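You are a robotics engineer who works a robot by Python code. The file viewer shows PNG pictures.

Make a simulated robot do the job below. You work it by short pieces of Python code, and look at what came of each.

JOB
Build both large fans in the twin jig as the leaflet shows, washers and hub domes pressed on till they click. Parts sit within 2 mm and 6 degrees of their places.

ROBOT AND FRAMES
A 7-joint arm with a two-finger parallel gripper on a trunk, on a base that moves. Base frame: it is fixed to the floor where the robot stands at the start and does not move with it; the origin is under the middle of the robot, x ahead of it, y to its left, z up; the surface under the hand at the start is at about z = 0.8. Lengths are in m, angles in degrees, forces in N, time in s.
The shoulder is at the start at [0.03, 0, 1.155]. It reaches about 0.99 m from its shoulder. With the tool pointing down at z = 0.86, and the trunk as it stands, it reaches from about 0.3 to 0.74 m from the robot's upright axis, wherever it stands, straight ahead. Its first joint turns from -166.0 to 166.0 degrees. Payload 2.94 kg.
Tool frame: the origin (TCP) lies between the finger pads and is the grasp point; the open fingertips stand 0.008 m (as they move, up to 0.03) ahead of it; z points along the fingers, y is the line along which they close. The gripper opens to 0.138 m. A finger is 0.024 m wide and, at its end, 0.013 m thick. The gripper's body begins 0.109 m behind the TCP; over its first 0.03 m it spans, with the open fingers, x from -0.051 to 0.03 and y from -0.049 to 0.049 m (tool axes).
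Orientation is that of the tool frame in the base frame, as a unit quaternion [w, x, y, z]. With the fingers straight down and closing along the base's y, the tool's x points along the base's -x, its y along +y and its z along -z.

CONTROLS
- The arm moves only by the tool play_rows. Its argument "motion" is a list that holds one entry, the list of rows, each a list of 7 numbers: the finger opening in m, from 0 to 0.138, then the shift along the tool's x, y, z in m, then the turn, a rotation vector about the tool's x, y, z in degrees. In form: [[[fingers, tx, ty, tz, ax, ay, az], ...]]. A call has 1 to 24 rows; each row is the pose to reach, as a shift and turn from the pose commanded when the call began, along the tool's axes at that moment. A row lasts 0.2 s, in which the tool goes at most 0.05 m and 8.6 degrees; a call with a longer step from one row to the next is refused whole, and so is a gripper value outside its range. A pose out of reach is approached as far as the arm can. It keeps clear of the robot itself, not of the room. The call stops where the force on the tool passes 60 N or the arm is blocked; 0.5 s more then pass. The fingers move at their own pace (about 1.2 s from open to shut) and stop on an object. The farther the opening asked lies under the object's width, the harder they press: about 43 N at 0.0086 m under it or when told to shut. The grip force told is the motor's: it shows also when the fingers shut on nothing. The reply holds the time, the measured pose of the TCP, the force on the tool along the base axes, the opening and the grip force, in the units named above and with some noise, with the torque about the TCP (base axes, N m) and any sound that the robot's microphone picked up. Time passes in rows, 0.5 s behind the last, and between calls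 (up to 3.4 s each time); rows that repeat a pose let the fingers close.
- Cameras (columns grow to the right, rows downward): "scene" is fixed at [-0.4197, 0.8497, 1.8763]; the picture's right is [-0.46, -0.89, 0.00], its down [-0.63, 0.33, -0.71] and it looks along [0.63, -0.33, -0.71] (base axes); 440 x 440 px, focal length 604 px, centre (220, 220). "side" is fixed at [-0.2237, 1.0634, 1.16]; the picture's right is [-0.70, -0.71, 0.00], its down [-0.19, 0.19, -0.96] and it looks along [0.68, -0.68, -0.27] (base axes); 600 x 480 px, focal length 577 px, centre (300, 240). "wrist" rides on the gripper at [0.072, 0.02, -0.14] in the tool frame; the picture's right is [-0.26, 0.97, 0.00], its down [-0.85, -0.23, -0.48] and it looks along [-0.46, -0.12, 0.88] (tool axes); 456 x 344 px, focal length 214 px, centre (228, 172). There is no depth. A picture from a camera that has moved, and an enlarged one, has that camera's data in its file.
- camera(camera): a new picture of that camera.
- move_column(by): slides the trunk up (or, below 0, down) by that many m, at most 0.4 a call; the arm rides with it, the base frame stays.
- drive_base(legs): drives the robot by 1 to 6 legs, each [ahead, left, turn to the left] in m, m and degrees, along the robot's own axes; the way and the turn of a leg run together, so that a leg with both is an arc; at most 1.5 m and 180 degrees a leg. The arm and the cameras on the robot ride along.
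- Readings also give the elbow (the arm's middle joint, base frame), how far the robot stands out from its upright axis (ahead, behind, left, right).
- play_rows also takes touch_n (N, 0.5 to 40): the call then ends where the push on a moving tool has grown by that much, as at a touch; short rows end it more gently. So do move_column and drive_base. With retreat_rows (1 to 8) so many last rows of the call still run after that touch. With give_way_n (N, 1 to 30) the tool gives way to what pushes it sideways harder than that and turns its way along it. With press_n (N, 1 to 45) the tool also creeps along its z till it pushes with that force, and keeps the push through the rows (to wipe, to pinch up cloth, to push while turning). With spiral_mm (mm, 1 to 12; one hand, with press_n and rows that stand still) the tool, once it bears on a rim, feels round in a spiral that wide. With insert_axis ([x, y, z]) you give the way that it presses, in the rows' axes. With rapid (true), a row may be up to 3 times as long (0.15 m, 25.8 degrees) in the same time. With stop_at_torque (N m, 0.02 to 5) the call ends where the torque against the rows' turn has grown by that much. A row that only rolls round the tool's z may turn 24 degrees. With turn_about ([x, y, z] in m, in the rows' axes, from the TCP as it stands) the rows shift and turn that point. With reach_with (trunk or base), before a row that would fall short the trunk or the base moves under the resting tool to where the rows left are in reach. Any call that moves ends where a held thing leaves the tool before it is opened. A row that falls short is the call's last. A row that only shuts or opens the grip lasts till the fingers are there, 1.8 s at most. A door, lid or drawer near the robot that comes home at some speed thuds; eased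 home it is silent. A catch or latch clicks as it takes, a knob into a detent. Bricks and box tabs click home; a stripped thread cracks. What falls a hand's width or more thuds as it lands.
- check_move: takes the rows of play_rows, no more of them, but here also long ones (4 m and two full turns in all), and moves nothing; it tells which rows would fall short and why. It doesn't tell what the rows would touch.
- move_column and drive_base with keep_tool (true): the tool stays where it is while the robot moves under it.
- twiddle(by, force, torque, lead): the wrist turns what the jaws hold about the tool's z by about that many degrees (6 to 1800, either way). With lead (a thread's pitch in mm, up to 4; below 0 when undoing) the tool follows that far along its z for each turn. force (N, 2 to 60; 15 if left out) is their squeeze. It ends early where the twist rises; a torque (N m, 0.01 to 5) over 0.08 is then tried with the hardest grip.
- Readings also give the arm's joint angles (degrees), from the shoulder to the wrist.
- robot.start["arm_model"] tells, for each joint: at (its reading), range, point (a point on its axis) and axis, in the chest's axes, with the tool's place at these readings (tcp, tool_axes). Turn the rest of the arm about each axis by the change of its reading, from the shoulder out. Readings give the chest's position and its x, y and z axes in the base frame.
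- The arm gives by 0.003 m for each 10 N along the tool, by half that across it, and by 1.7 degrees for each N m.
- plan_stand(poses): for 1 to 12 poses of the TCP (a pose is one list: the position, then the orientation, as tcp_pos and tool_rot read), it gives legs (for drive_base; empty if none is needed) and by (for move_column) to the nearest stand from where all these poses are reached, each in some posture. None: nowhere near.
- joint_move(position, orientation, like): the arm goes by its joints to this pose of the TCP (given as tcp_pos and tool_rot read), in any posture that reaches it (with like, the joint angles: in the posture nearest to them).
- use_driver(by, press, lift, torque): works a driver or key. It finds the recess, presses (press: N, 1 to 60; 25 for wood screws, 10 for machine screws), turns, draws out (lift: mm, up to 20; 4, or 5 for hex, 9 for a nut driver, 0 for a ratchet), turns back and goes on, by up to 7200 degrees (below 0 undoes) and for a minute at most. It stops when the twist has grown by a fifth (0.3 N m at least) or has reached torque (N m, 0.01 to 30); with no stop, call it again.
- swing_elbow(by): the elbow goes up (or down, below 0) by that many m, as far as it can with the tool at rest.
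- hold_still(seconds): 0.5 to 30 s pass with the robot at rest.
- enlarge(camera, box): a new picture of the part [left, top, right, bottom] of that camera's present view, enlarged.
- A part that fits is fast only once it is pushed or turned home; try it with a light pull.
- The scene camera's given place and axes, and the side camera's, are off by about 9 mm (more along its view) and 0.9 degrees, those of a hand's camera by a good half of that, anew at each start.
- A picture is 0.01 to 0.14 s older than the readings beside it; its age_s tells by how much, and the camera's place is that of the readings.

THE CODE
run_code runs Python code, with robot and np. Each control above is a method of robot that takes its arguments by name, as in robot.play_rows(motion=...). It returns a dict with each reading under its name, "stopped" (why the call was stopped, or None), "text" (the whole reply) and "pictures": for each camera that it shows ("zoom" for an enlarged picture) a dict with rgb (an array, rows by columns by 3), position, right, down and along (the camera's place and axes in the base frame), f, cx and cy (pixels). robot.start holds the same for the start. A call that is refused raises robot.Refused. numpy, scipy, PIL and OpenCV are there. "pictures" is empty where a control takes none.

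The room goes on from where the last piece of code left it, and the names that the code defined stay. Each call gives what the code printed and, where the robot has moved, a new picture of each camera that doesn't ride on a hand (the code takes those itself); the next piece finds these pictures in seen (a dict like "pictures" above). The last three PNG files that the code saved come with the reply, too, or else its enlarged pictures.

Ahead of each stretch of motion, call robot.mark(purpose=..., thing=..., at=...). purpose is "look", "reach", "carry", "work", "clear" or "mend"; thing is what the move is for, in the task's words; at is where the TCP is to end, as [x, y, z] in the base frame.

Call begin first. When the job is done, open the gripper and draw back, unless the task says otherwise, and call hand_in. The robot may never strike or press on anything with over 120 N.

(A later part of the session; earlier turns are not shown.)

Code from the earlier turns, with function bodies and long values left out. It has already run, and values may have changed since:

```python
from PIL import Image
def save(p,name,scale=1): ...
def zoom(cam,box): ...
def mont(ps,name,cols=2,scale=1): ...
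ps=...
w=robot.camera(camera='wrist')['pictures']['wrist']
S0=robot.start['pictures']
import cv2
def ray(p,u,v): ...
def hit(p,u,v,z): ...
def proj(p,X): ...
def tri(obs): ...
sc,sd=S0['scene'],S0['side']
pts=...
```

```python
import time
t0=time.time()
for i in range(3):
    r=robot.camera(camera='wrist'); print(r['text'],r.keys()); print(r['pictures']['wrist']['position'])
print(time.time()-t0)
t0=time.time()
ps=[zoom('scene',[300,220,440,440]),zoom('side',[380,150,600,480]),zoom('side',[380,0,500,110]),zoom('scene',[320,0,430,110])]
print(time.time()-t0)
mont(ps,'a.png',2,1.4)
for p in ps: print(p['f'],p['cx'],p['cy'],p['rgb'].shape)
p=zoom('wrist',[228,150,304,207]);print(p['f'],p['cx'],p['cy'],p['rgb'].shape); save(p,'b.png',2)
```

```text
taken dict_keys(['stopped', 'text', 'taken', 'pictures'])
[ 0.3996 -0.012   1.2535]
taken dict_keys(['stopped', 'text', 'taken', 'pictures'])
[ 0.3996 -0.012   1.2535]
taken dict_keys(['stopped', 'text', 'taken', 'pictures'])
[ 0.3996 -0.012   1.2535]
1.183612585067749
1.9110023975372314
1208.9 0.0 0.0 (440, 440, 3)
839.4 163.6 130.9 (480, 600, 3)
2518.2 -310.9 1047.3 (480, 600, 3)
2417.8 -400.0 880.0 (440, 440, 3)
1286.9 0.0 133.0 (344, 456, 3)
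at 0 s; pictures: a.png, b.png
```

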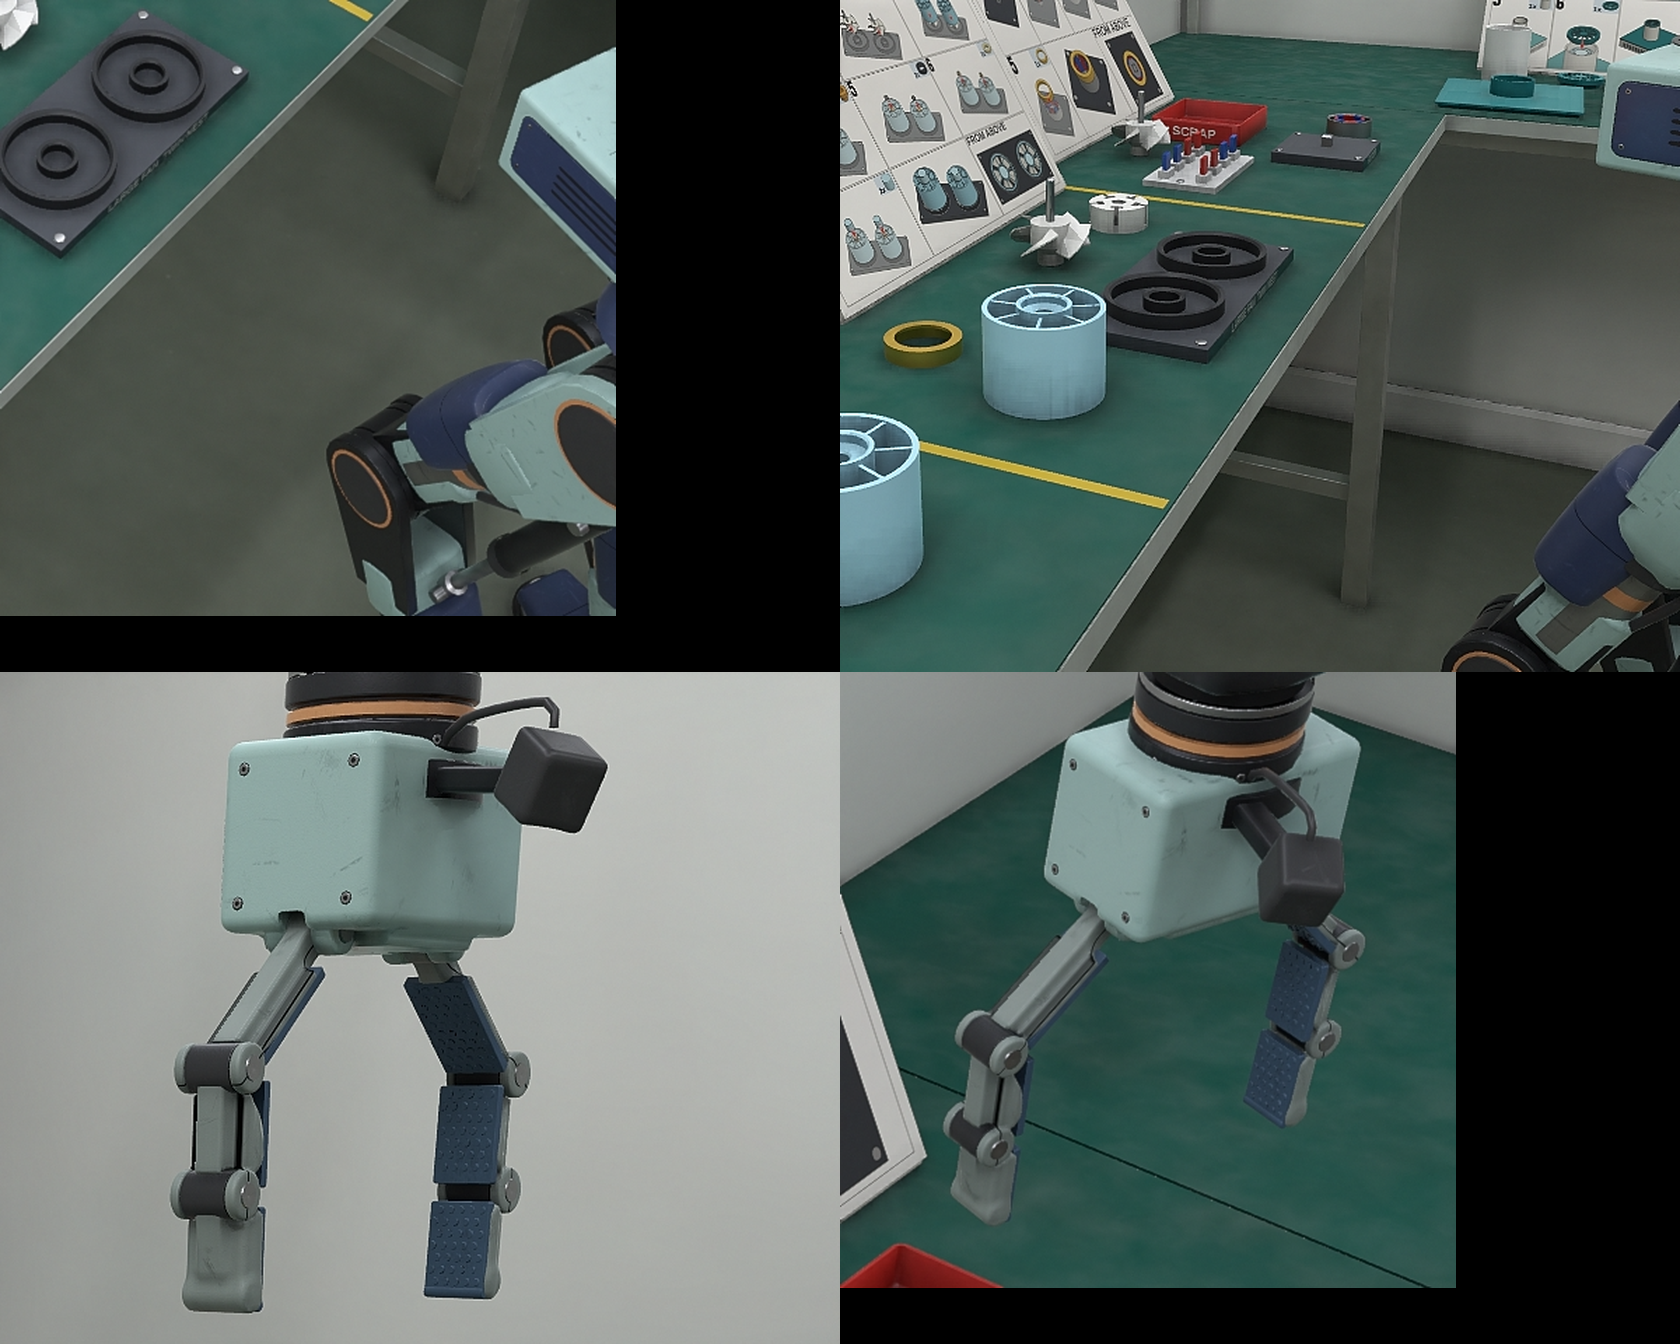

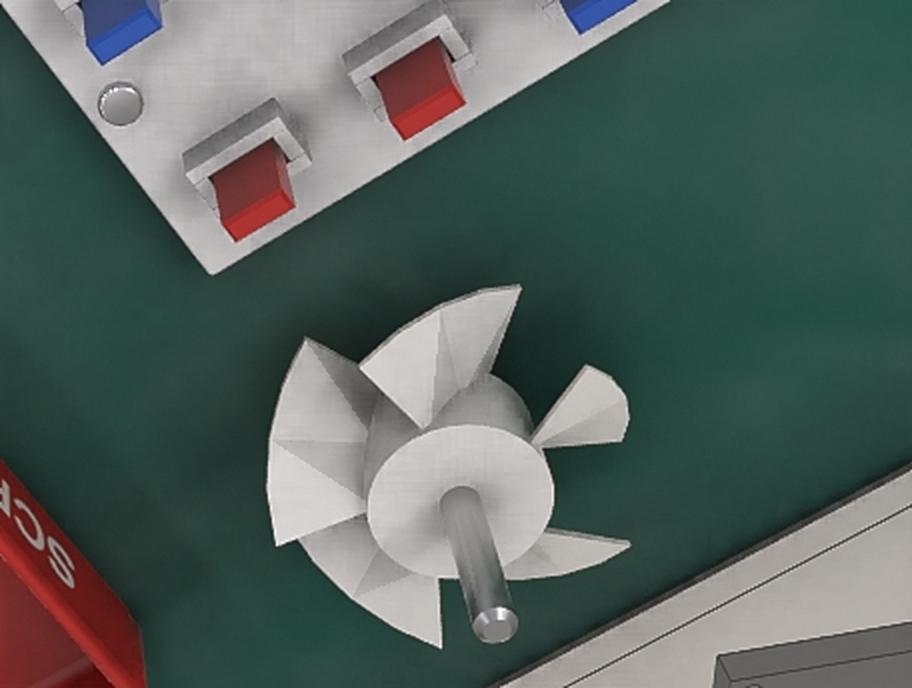

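```python
CAM={'scene':(440,440,604.44),'side':(600,480,577.1),'wrist':(456,344,214.48)}
def hires(cam,box=None,k=6):
    W,H,f=CAM[cam]
    if box is None: box=[0,0,W,H]
    tw,th=W/k,H/k
    box=[max(0,box[0]),max(0,box[1]),min(W,box[2]),min(H,box[3])]
    nx=int(np.ceil((box[2]-box[0])/tw-1e-6));ny=int(np.ceil((box[3]-box[1])/th-1e-6))
    x0=np.clip(np.round(((box[0]+box[2])/2-nx*tw/2)*k)/k,0,W-nx*tw);y0=np.clip(np.round(((box[1]+box[3])/2-ny*th/2)*k)/k,0,H-ny*th)
    M=np.zeros((H*k,W*k,3),np.uint8)
    for j in range(ny):
        for i in range(nx):
            p=zoom(cam,[max(0,x0+i*tw),max(0,y0+j*th),min(W,x0+(i+1)*tw),min(H,y0+(j+1)*th)])
            ox=W*k/2-p['cx'];oy=H*k/2-p['cy']
            if abs(p['f']/f-k)>0.003 or abs(ox-round(ox))>0.11 or abs(oy-round(oy))>0.11: print('odd tile',p['f']/f,ox,oy)
            ox=int(round(ox));oy=int(round(oy))
            M[oy:oy+H,ox:ox+W]=p['rgb']
    q={k_:p[k_] for k_ in ('position','right','down','along','f')}
    q.update(rgb=M,cx=W*k/2,cy=H*k/2,cam=cam)
    return q
t0=time.time()
V={}
V['sc0']=hires('scene');V['sd0']=hires('side');V['w0']=hires('wrist')
print(time.time()-t0)
for k in V: Image.fromarray(V[k]['rgb']).save(k+'.jpg',quality=95)
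def crop(p,c,half,scale=1,marks=None):
    x,y=int(c[0]-half),int(c[1]-half)
    im=Image.fromarray(p['rgb']).crop((x,y,x+2*half,y+2*half))
    if scale!=1: im=im.resize((int(2*half*scale),)*2,Image.BICUBIC)
    a=np.array(im)
    if marks is not None:
        for m in marks:
            cv2.circle(a,(int(round(((m[0]-x)*scale-0.5)*16)),int(round(((m[1]-y)*scale-0.5)*16))),10,(255,0,0),-1,cv2.LINE_AA,4)
    return a
save(V['w0'],'a.png',0.6);save(V['sc0'],'b.png',0.6);save(V['sd0'],'c.png',0.5)
```

```text
odd tile 6.002746343723115 -0.599999999999909 -0.599999999999909
Traceback (most recent call last):
  File "code7", line 23, in <module>
    V['sc0']=hires('scene');V['sd0']=hires('side');V['w0']=hires('wrist')
             ~~~~~^^^^^^^^^
  File "code7", line 17, in hires
    M[oy:oy+H,ox:ox+W]=p['rgb']
    ~^^^^^^^^^^^^^^^^^
ValueError: could not broadcast input array from shape (440,440,3) into shape (0,0,3)
at 0 s; pictures: 041_zoom.png
```

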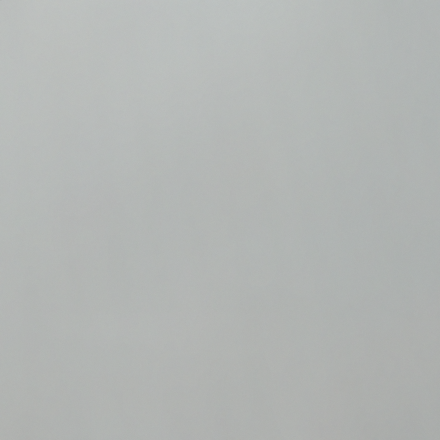

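```python
def hires(cam,box=None,k=6):
    W,H,f=CAM[cam]
    if box is None: box=[0,0,W,H]
    tw,th=np.ceil(W/k*10)/10+0.2,np.ceil(H/k*10)/10+0.1
    box=[max(0,box[0]),max(0,box[1]),min(W,box[2]),min(H,box[3])]
    nx=int(np.ceil((box[2]-box[0])/(W/k)-1e-6));ny=int(np.ceil((box[3]-box[1])/(H/k)-1e-6))
    x0=np.clip((box[0]+box[2])/2-nx*W/k/2,0,W-nx*W/k);y0=np.clip((box[1]+box[3])/2-ny*H/k/2,0,H-ny*H/k)
    M=np.zeros((H*k,W*k,3),np.uint8);F=f*k
    for j in range(ny):
        for i in range(nx):
            l=np.clip(round(x0+i*W/k-0.1,1),0,W-tw);t=np.clip(round(y0+j*H/k-0.05,1),0,H-th)
            p=zoom(cam,[round(l,1),round(t,1),round(l+tw,1),round(t+th,1)])
            s=p['f']/F
            ox=int(round((x0+i*W/k)*k));oy=int(round((y0+j*H/k)*k))
            ox=min(max(ox,0),W*k-W);oy=min(max(oy,0),H*k-H)
            A=np.array([[s,0,(ox+0.5-W*k/2)*s+p['cx']-0.5],[0,s,(oy+0.5-H*k/2)*s+p['cy']-0.5]])
            M[oy:oy+H,ox:ox+W]=cv2.warpAffine(np.asarray(p['rgb']).astype(np.uint8),A,(W,H),flags=cv2.INTER_CUBIC|cv2.WARP_INVERSE_MAP,borderMode=cv2.BORDER_REPLICATE)
    q={k_:np.array(p[k_]) for k_ in ('position','right','down','along')}
    q.update(rgb=M,cx=W*k/2,cy=H*k/2,cam=cam,f=F)
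    q['raw']={k_:np.array(p[k_]) for k_ in ('position','right','down','along')}
    return q
t0=time.time()
V={}
V['sc0']=hires('scene');V['sd0']=hires('side');V['w0']=hires('wrist')
print(time.time()-t0)
def crop(p,c,half,scale=1,marks=None):
    x,y=int(c[0]-half),int(c[1]-half)
    im=Image.fromarray(p['rgb']).crop((x,y,x+2*half,y+2*half))
    if scale!=1: im=im.resize((int(2*half*scale),)*2,Image.BICUBIC)
    a=np.array(im)
    if marks is not None:
        for m in marks:
            cv2.circle(a,(int(round(((m[0]-x)*scale-0.5)*16)),int(round(((m[1]-y)*scale-0.5)*16))),10,(255,0,0),-1,cv2.LINE_AA,4)
    return a
save(V['w0'],'a.png',0.5);save(V['sc0'],'b.png',0.5);save(V['sd0'],'c.png',0.5)
```

```text
43.97781419754028
at 0 s; pictures: a.png, b.png, c.png
```

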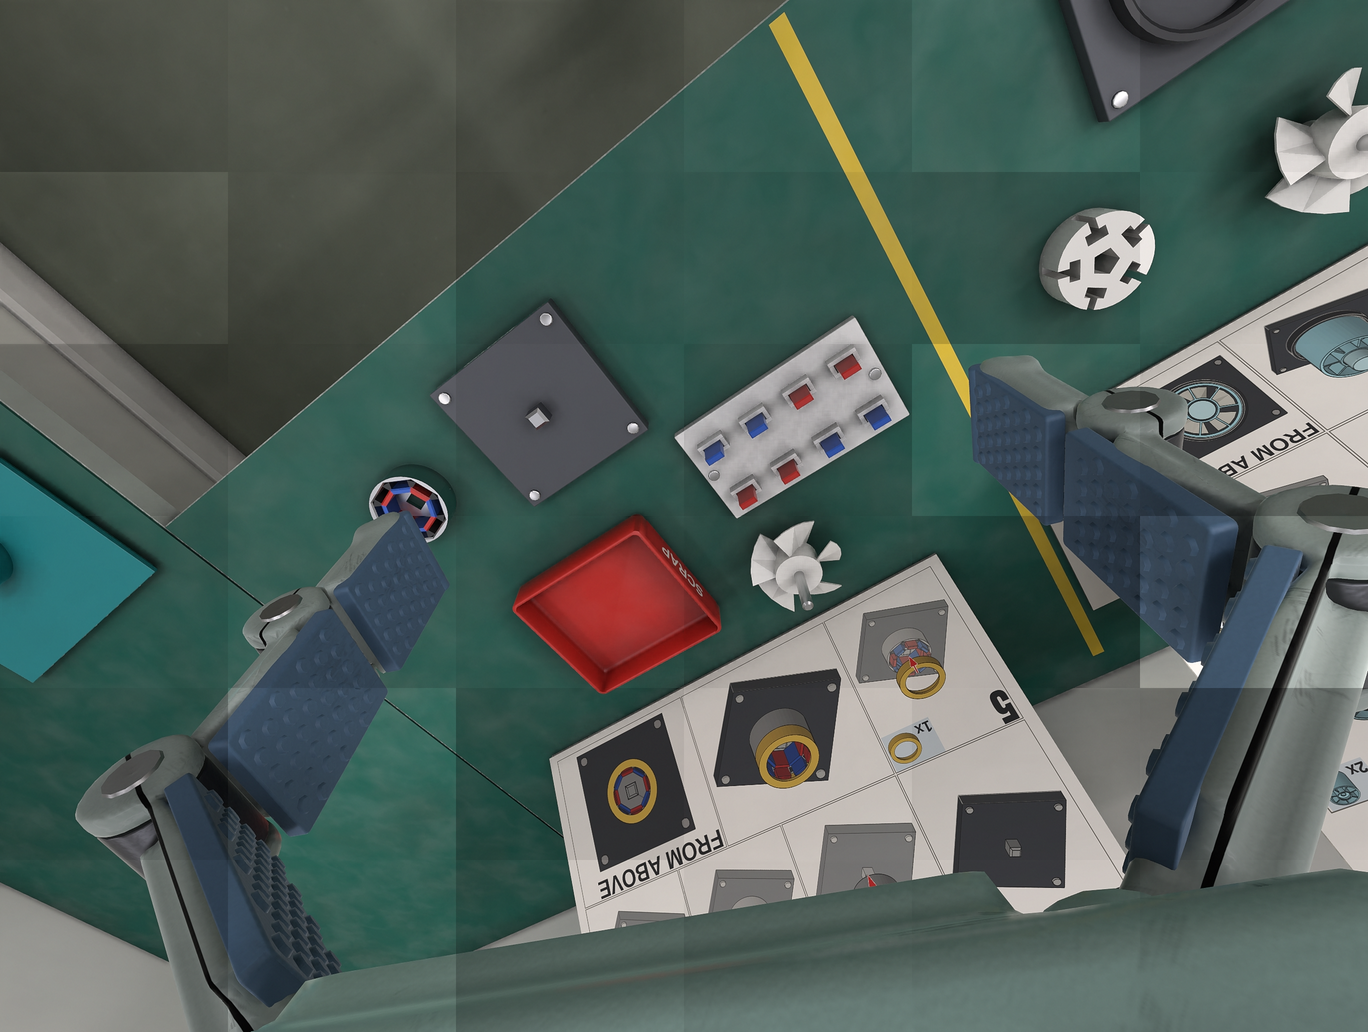

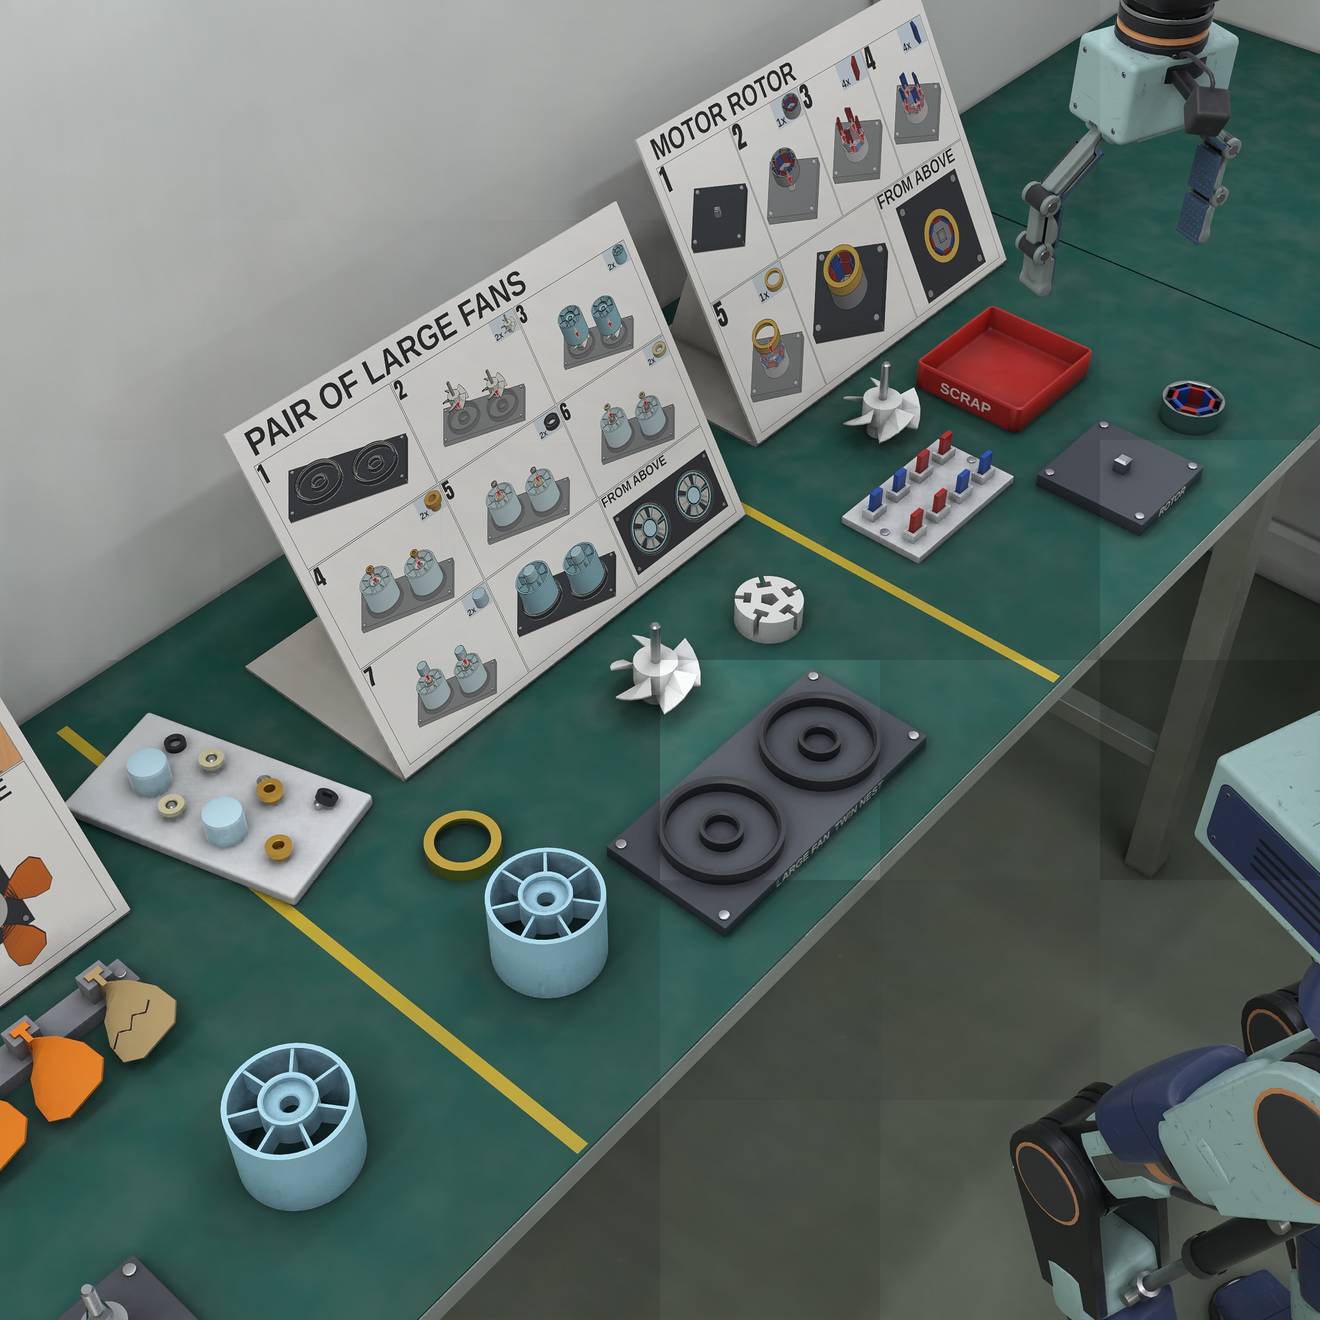

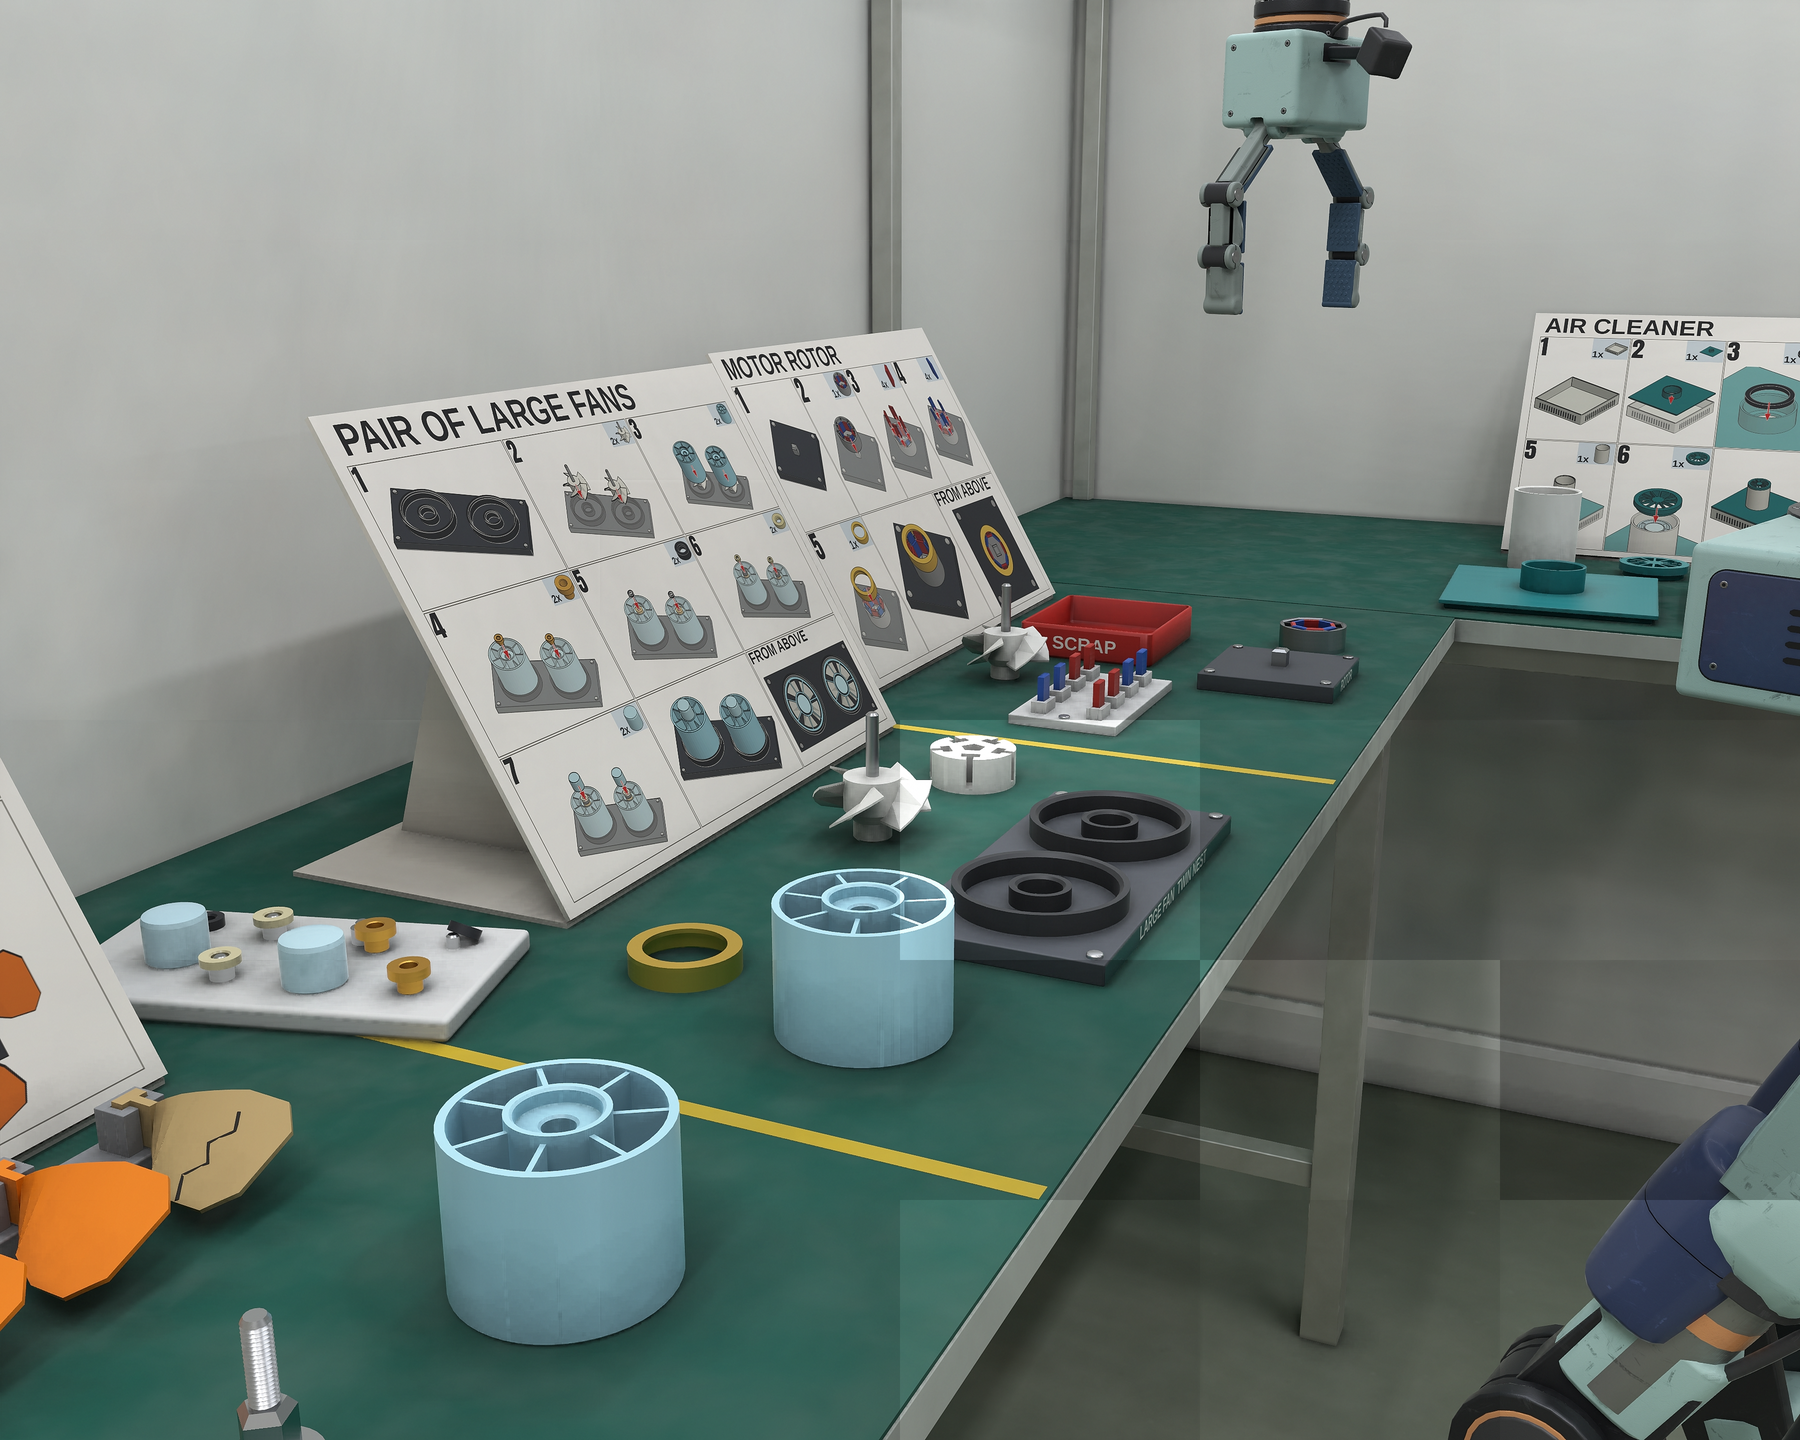

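```python
P={};PRI={}
def par(n,v,s=None):
    P[n]=float(v)
    if s is not None: PRI[n]=(float(v),s)
for c,sp,sr in (('scene',0.009,0.012),('side',0.009,0.012),('wrist',0.004,0.007)):
    for a in 'xyz': par(c+'_d'+a,0,sp);par(c+'_r'+a,0,sr)
    par(c+'_f',0,0.0005)
def g3(n,P_=None):
    P_=P_ or P
    return np.array([P_[n+'x'],P_[n+'y'],P_[n+'z']])
def orth(M):
    U,_,Vt=np.linalg.svd(M);return U@Vt
def rawpose(v):
    if 'R0' not in v:
        r=v['raw'];v['R0']=orth(np.stack([r['right'],r['down'],r['along']],1));v['p0']=np.array(r['position'],float)
    return v['p0'],v['R0']
def cam(vn,P_=None):
    P_=P_ or P;v=V[vn];p0,R0=rawpose(v);c=v['cam']
    R=R0@cv2.Rodrigues(g3(c+'_r',P_))[0];p=p0+R0@g3(c+'_d',P_)
    if vn+'_dx' in P_: p=p+g3(vn+'_d',P_);R=cv2.Rodrigues(g3(vn+'_r',P_))[0]@R
    return dict(position=p,right=R[:,0],down=R[:,1],along=R[:,2],R=R,f=v['f']*(1+P_[c+'_f']),cx=v['cx'],cy=v['cy'],rgb=v['rgb'])
picks={'rA':{'w0':(546,319),'sc0':(1141,516),'sd0':(1325,683)},'rB':{'w0':(444,398),'sc0':(1193,466),'sd0':(1349,658)},'rC':{'w0':(534,495),'sc0':(1104,425),'sd0':(1239,651)},'rD':{'w0':(633,428),'sc0':(1050,473),'sd0':(1210,672)},
'jFR':{'w0':(1120,99),'sc0':(813,676),'sd0':(1061,794)},'jNR':{'sc0':(913.5,735),'sd0':(1216,816)},'jNL':{'sc0':(724,915),'sd0':(1095,955)},
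'm1':{'w0':(853,318),'sc0':(918,556),'sd0':(1117,725)},'m2':{'w0':(675,437),'sc0':(1014,476),'sd0':(1172,681)},'m4':{'w0':(909,413),'sc0':(842,517),'sd0':(1009,714)},
'i2t':{'w0':(808,605),'sc0':(886,365),'sd0':(1006,586)},'i1t':{'sc0':(655.5,626),'sd0':(872.5,714)},
't1':{'w0':(768,22),'sc0':(1059,677),'sd0':(1336,780)},'t2':{'w0':(783,12),'sc0':(1053,683),'sd0':(1333,785)},'t3':{'sc0':(588,1145),'sd0':(1048,1187)},'t4':{'sc0':(579,1154),'sd0':(1040,1199)},
'l2R':{'w0':(550,760),'sc0':(1006,260),'sd0':(1055,594)},'l2L':{'w0':(936,555),'sc0':(755,442)},'l1TL':{'sc0':(224,434),'sd0':(308,417)},'l2TL':{'sc0':(636,140),'sd0':(708,353)},'l1BL':{'sc0':(406,777),'sd0':(571,919)}}
ims=[]
for n,d in picks.items():
    for vn,(u,v) in d.items():
        a=crop(V[vn],(2*u,2*v),25,4,[(2*u,2*v)]).copy();cv2.putText(a,n+' '+vn,(2,14),0,0.5,(255,255,0),1);ims.append(a)
mont(ims,'a.png',9)
```

```text
at 0 s; pictures: a.png
```

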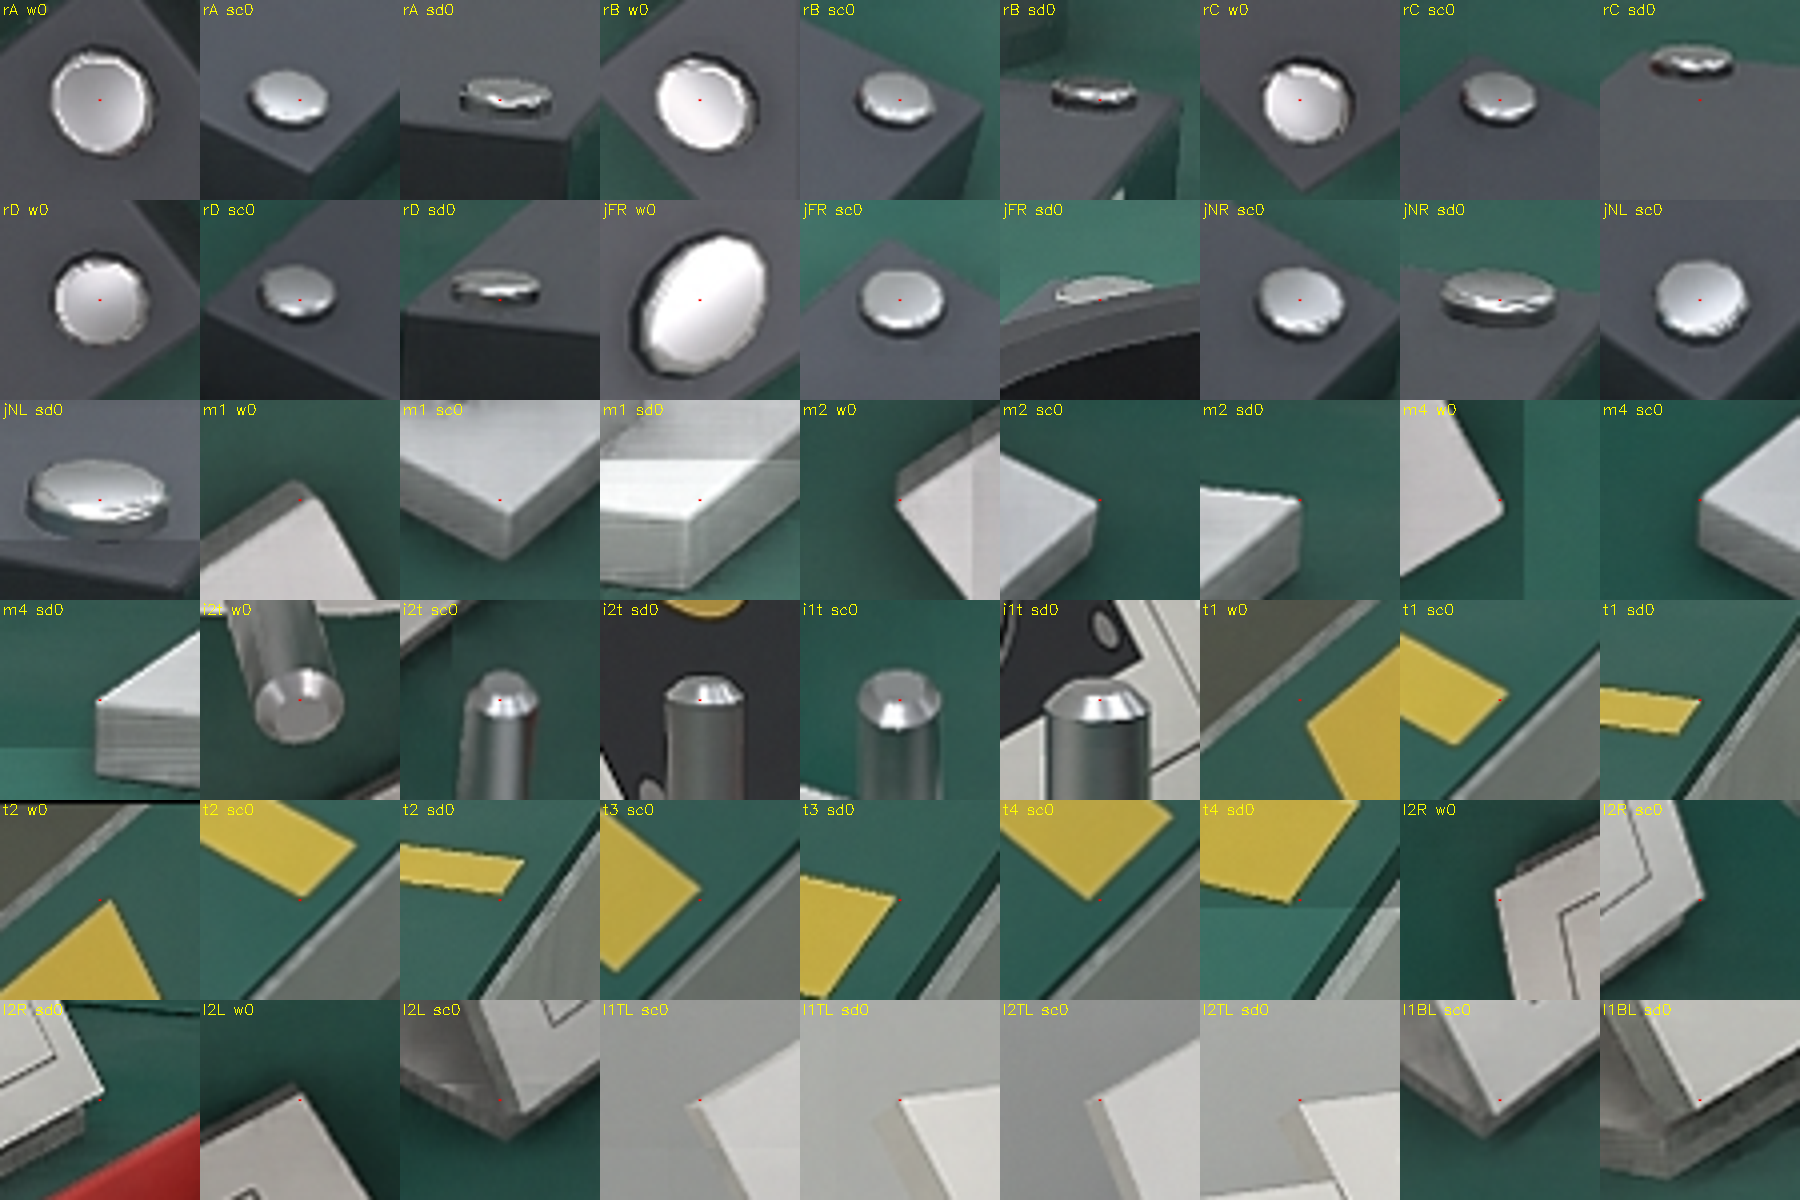

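```python
offs=[(1,2),(-10,-5),(6,-11),(5,4),(-5,-5),(-6,-15),(6,5),(0,-6),(-8,-45),(1,3),(-3,-12),(-5,-20),(5,2),(2,-4),(4,-11),(1,-3),(-1,-13),(2,-6),(-3,-15),(12,-3),(8,17),(-8,21),(-5,5),(2,4),(4,-2),(6,13),(-2,3),(-7,5),(-1,18),(2,-12),(5,-19),(-1,-11),(-3,-14),(6,24),(9,-7),(1,1),(10,-2),(4,-2),(3,-7),(2,-11),(-3,-2),(-11,1),(-8,4),(-4,-10),(5,-3),(5,-10),(-1,-6),(21,13),(0,1),(0,2),(0,-2),(-1,4),(-5,16),(1,9)]
OBS={}   # key -> (view or None, func(P,camdict)->residuals)
def addpt(n,vn,uv,sig=0.7):
    uv=np.array(uv,float)
    OBS[('pt',n,vn)]=(vn,lambda P_,c,n=n,uv=uv,sig=sig:(proj(c,g3(n+'_',P_))-uv)/sig)
i=0;PT={}
for n,d in picks.items():
    o=[]
    for vn,(u,v) in d.items():
        uv=(2*u+offs[i][0]/4,2*v+offs[i][1]/4);i+=1;addpt(n,vn,uv);o.append((cam(vn),*uv));PT[n,vn]=uv
    X,_=tri(o)
    for a,x in zip('xyz',X): par(n+'_'+a,x,0.1)
def same(a,b,sig=0.0001,off=0): OBS[('same',a,b)]=(None,lambda P_,c:np.array([(P_[a]-P_[b]-off)/sig]))
par('ZT',0.8,0.02)
for t in ('t1','t2','t3','t4'): same(t+'_z','ZT',0.0001,0.0003)
for t in ('rB','rC','rD'): same(t+'_z','rA_z')
for t in ('jNR','jNL'): same(t+'_z','jFR_z')
for t in ('m2','m4'): same(t+'_z','m1_z')
same('l2R_z','l2L_z');same('l1BL_z','l2L_z',0.0005)
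class Rec(dict):
    def __init__(s,d): super().__init__(d);s.used=set()
    def __getitem__(s,k): s.used.add(k);return dict.__getitem__(s,k)
COV={}
def solve(free=None,keys=None,it=6,verbose=True,hub=2.0):
    keys=list(OBS) if keys is None else list(keys)
    dep={}
    for k in keys:
        vn,fn=OBS[k];R_=Rec(P);fn(R_,cam(vn,R_) if vn else None)
        dep[k]=[n for n in R_.used if free is None or free(n)]
    keys=[k for k in keys if dep[k]]
    names=sorted(set(sum([dep[k] for k in keys],[])));ix={n:i for i,n in enumerate(names)}
    for _ in range(it):
        H=np.zeros((len(names),)*2);g=np.zeros(len(names));cc={};tot=0;N=0
        def getc(vn,n):
            if vn is None: return None
            if n is not None and not(n.startswith(V[vn]['cam']+'_') or n.startswith(vn+'_')): n=None
            if (vn,n) not in cc: cc[vn,n]=cam(vn)
            return cc[vn,n]
        for k in keys:
            vn,fn=OBS[k];r0=fn(P,getc(vn,None));J=np.zeros((len(r0),len(dep[k])))
            for j,n in enumerate(dep[k]):
                o=P[n];P[n]=o+1e-6;J[:,j]=(fn(P,getc(vn,n))-r0)/1e-6;P[n]=o
            w=1/(1+(r0/hub)**2) if hub else np.ones(len(r0))
            w=w*min(1,8/len(r0))
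            I=[ix[n] for n in dep[k]];H[np.ix_(I,I)]+=J.T@(J*w[:,None]);g[I]+=J.T@(w*r0);tot+=(w*r0**2).sum();N+=w.sum()
        for n in names:
            m,s=PRI.get(n,(P[n],1.0));H[ix[n],ix[n]]+=1/s**2;g[ix[n]]+=(P[n]-m)/s**2
        d=-np.linalg.solve(H,g)
        for n in names: P[n]+=d[ix[n]]
        if np.abs(d).max()<2e-6: break
    C=np.linalg.inv(H)
    for n in names: COV[n]=np.sqrt(C[ix[n],ix[n]])
    if verbose: print('rms',np.sqrt(tot/N),'n',len(names),'step',np.abs(d).max())
def show(*pre):
    for p_ in pre: print('  '.join('%s=%.2f(%.2f)'%(n,P[n]*1000,COV.get(n,0)*1000) for n in P if n.startswith(p_)))
def resid(th=1.5,keys=None):
    for k in (keys or OBS):
        vn,fn=OBS[k];r=fn(P,cam(vn) if vn else None)
        if np.median(np.abs(r))>th: print(k,len(r),np.round(r,1) if len(r)<4 else (round(float(np.median(r)),2),round(float(np.median(np.abs(r))),2)))
solve(hub=0);solve()
show('scene','side','wrist','ZT','i1t','i2t','j','rA');resid(1)
```

```text
rms 0.4116833868501593 n 85 step 1.4671598783916974e-08
rms 0.38165579477416806 n 85 step 2.68489551175805e-06
scene_dx=0.04(5.05)  scene_rx=5.23(1.97)  scene_dy=1.96(4.16)  scene_ry=11.37(3.12)  scene_dz=4.94(6.46)  scene_rz=13.40(3.16)  scene_f=0.04(0.50)
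side_dx=5.88(5.17)  side_rx=-0.03(1.07)  side_dy=-2.85(3.98)  side_ry=5.31(3.93)  side_dz=-8.25(5.72)  side_rz=-1.03(2.14)  side_f=-0.02(0.49)
wrist_dx=0.81(3.71)  wrist_rx=-15.45(2.64)  wrist_dy=1.14(3.63)  wrist_ry=7.60(3.33)  wrist_dz=0.83(3.48)  wrist_rz=1.17(3.71)  wrist_f=-0.04(0.50)
ZT=801.01(4.35)
i1t_x=494.17(3.95)  i1t_y=359.01(3.71)  i1t_z=880.96(4.14)
i2t_x=700.18(4.66)  i2t_y=3.97(4.29)  i2t_z=880.52(4.15)
jFR_x=439.91(3.83)  jFR_y=241.64(3.65)  jFR_z=814.97(4.31)  jNR_x=345.73(3.64)  jNR_y=206.55(3.57)  jNR_z=814.97(4.31)  jNL_x=264.34(3.61)  jNL_y=426.94(3.59)  jNL_z=814.96(4.31)
rA_x=470.01(4.16)  rA_y=-121.31(4.30)  rA_z=816.57(4.32)
('pt', 'jFR', 'sd0') 2 [2.1 0.5]
at 0 s; pictures: none, as the robot has not moved
```

```python
from scipy.ndimage import map_coordinates,gaussian_filter1d
BT={}
def body(n,typ,X,tilt=False):
    BT[n]=typ
    for a,x in zip('xyz',X): par(n+'_'+a,x,0.05)
    if tilt: par(n+'_tx',0,0.2);par(n+'_ty',0,0.2)
def bpose(n,P_):
    R=cv2.Rodrigues(np.array([P_[n+'_tx'],P_[n+'_ty'],0.]))[0] if n+'_tx' in P_ else np.eye(3)
    return g3(n+'_',P_),R
def val(P_,b,k): return P_[BT[b]+'.'+k] if isinstance(k,str) else k
def dirs(c,uv): return np.c_[(uv[:,0]-c['cx'])/c['f'],(uv[:,1]-c['cy'])/c['f'],np.ones(len(uv))]@c['R'].T
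def edges(rgb,pts,nrm,s,minq=3.0,pol=0):
    ts=np.arange(-s-3,s+3.01,0.25);tan=np.c_[-nrm[:,1],nrm[:,0]]
    Q=pts[:,None,None,:]+nrm[:,None,None,:]*ts[None,:,None,None]+tan[:,None,None,:]*np.array([-1.5,-.5,.5,1.5])[None,None,:,None]-0.5
    H,W=rgb.shape[:2]
    x0,y0=int(np.clip(Q[...,0].min()-2,0,W-2)),int(np.clip(Q[...,1].min()-2,0,H-2));x1,y1=int(np.clip(Q[...,0].max()+3,x0+2,W)),int(np.clip(Q[...,1].max()+3,y0+2,H))
    sub=rgb[y0:y1,x0:x1].astype(float)
    pr=np.stack([map_coordinates(sub[...,k],[Q[...,1]-y0,Q[...,0]-x0],order=1).mean(2) for k in range(3)],-1)
    okk=(pr.sum(2)>0.5).all(1)
    gr=gaussian_filter1d(pr,3,axis=1,order=1)*4
    G=np.linalg.norm(gr,axis=2)
    if pol: G=G*(np.sign(gr.sum(2))==pol)
    Gm=G*(np.abs(ts)<=s)*np.exp(-0.5*(ts/s)**2)
    lm=np.zeros_like(G,bool);lm[:,1:-1]=(G[:,1:-1]>G[:,:-2])&(G[:,1:-1]>=G[:,2:])
    i=np.clip((Gm*lm).argmax(1),1,len(ts)-2);a=np.arange(len(i))
    y_0,y_1,y_2=G[a,i-1],G[a,i],G[a,i+1]
    t=ts[i]+0.25*np.clip(0.5*(y_0-y_2)/(y_0-2*y_1+y_2-1e-9),-1,1)
    ok=(y_1>minq)&okk&(np.abs(t)<=s)
    return (pts+nrm*t[:,None])[ok]
EP={}
def circpts(vn,b,r,h,arc='all',n=72):
    c=cam(vn);o,R=bpose(b,P);q=R.T@(c['position']-o);a0=np.arctan2(q[1],q[0])
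    arcs={'all':[(-180,180)],'near':[(-80,80)],'far':[(100,260)]}.get(arc) if isinstance(arc,str) else arc
    a=np.concatenate([np.radians(np.arange(l,u,360/n)) for l,u in arcs])+a0
    f=lambda a,rr:proj(c,o+np.c_[rr*np.cos(a),rr*np.sin(a),np.full(len(a),val(P,b,h))]@R.T)
    rr=val(P,b,r);p=f(a,rr);t=f(a+1e-4,rr)-p;t/=np.linalg.norm(t,axis=1)[:,None];nn=np.c_[t[:,1],-t[:,0]]
    nn*=np.sign(((f(a,rr*1.01)-p)*nn).sum(1))[:,None]
    return p,nn
def addcirc(vn,b,r,h,arc='all',s=4,sig=0.5,pol=0,minq=3.0,mask=None):
    p,nn=circpts(vn,b,r,h,arc)
    if mask is not None: m=mask(p);p,nn=p[m],nn[m]
    k=('c',b,r,h,vn);OBS.pop(k,None);EP.pop(k,None)
    if len(p)<4: return
    uv=edges(V[vn]['rgb'],p,nn,s,minq,pol)
    if len(uv)<4: return
    U=np.concatenate([uv,uv+[1e-2,0],uv+[0,1e-2]]);n=len(uv)
    def fn(P_,c):
        o,R=bpose(b,P_);q=R.T@(c['position']-o);d=dirs(c,U)@R
        X=q[:2]+d[:,:2]*((val(P_,b,h)-q[2])/d[:,2])[:,None];rho=np.linalg.norm(X,axis=1)
        gr=np.hypot(rho[n:2*n]-rho[:n],rho[2*n:]-rho[:n])/1e-2
        return (rho[:n]-val(P_,b,r))/gr/sig
    OBS[k]=(vn,fn);EP[k]=uv
def cylpts(vn,b,r,h0,h1,sides=(1,-1),n=14):
    c=cam(vn);o,R=bpose(b,P);q=R.T@(c['position']-o);a0=np.arctan2(q[1],q[0]);rr=val(P,b,r)
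    da=np.arccos(min(1,rr/np.hypot(q[0],q[1])));ps=[];ns=[]
    for sg in sides:
        a=a0+sg*da;hs=np.linspace(h0,h1,n)
        f=lambda rr:proj(c,o+np.c_[np.full(n,rr*np.cos(a)),np.full(n,rr*np.sin(a)),hs]@R.T)
        p=f(rr);t=p[-1]-p[0];t/=np.linalg.norm(t);nn=np.array([t[1],-t[0]]);nn*=np.sign((f(rr*1.01)-p)[0]@nn)
        ps.append(p);ns.append(np.tile(nn,(n,1)))
    return np.concatenate(ps),np.concatenate(ns)
def addcyl(vn,b,r,h0,h1,sides=(1,-1),s=4,sig=0.5,pol=0,minq=3.0):
    p,nn=cylpts(vn,b,r,h0,h1,sides);uv=edges(V[vn]['rgb'],p,nn,s,minq,pol)
    k=('y',b,r,(h0,h1),vn);OBS.pop(k,None);EP.pop(k,None)
    if len(uv)<4: return
    def fn(P_,c):
        o,R=bpose(b,P_);q=R.T@(c['position']-o);d=dirs(c,uv)@R
        L=np.hypot(d[:,0],d[:,1]);dist=np.abs(q[0]*d[:,1]-q[1]*d[:,0])/L;dep=-(d[:,:2]@q[:2])/L**2
        return (dist-val(P_,b,r))*c['f']/dep/sig
    OBS[k]=(vn,fn);EP[k]=uv
def over(vn,b,rad,circs=(),cyls=(),size=600,hc=0,pts=True,X=None):
    c=cam(vn);o,R=bpose(b,P);o=o+R[:,2]*hc if X is None else np.array(X);u=proj(c,o);half=max(20,int(rad*c['f']/((o-c['position'])@c['along'])))
    sc_=size/2/half;a=crop(c,u,half,sc_).copy();x,y=int(u[0]-half),int(u[1]-half)
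    def dots(q,col,r):
        for m in q:
            if np.abs(m).max()<1e4: cv2.circle(a,(int(((m[0]-x)*sc_-.5)*16),int(((m[1]-y)*sc_-.5)*16)),r,col,-1,cv2.LINE_AA,4)
    for r,h,*arc in circs: dots(circpts(vn,b,r,h,*arc[:1],n=48)[0],(255,0,0),12)
    for r,h0,h1,*_ in cyls: dots(cylpts(vn,b,r,h0,h1)[0],(255,0,0),12)
    if pts:
        for k,uv in EP.items():
            if k[1]==b and k[-1]==vn: dots(uv,(255,255,0),8)
    cv2.putText(a,b+' '+vn,(2,14),0,0.5,(255,255,0),1)
    return a
def dims(t,**kw):
    for k,v in kw.items(): par(t+'.'+k,v/1000,0.003)
ZT=P['ZT'];csc,csd=cam('sc0'),cam('sd0')
def t2(a,b): return tri([(csc,2*a[0],2*a[1]),(csd,2*b[0],2*b[1])])
for n,a,b in [('h1',(546,895),(863,901.5)),('h2',(289,1099),(557,1116)),('nL',(721.5,829),(1040,886)),('nR',(819,740),(1109.5,820))]:
    X,e=t2(a,b);print(n,X,e);body(n,'H' if n[0]=='h' else 'N',X)
for n in('i1','i2'): body(n,'I',g3(n+'t_'))
dims('H',ro=44,ri=40.5,hb=-68,rho=19.5,rhi=17.5,hh=0,rb=7,hf=-8)
dims('N',ro=51,rso=17.5,rsi=12.5,rsc=15,hc=-2,hp=-12)
dims('I',rs=3.75,rh=17.5,hh=-37,rf=11.5,hb=-80)
ims=[]
for vn in('sc0','sd0'):
    ims+=[over(vn,'h1',0.06,[('ro',0),('ri',0),('ro','hb','near'),('rho','hh'),('rhi','hh'),('rb','hf')],hc=-0.03),over(vn,'nL',0.06,[('ro',0),('ro','hp','near'),('rso',0),('rsi','hc')]),over(vn,'i1',0.05,[('rh','hh'),('rf','hb','near')],[('rs',-0.03,-0.004)],hc=-0.04)]
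mont(ims,'a.png',3)
```

```text
h1 [0.3061 0.5474 0.8647] [0.00014470828251792316, 0.00014470828251815707]
h2 [0.2389 0.7613 0.8635] [0.00015705693250834456, 0.00015705693250844403]
nL [0.3295 0.3924 0.823 ] [0.0005565153660455186, 0.0005565153660455454]
nR [0.3713 0.2798 0.8227] [0.0002981630450312254, 0.00029816304503147925]
at 0 s; pictures: a.png
```

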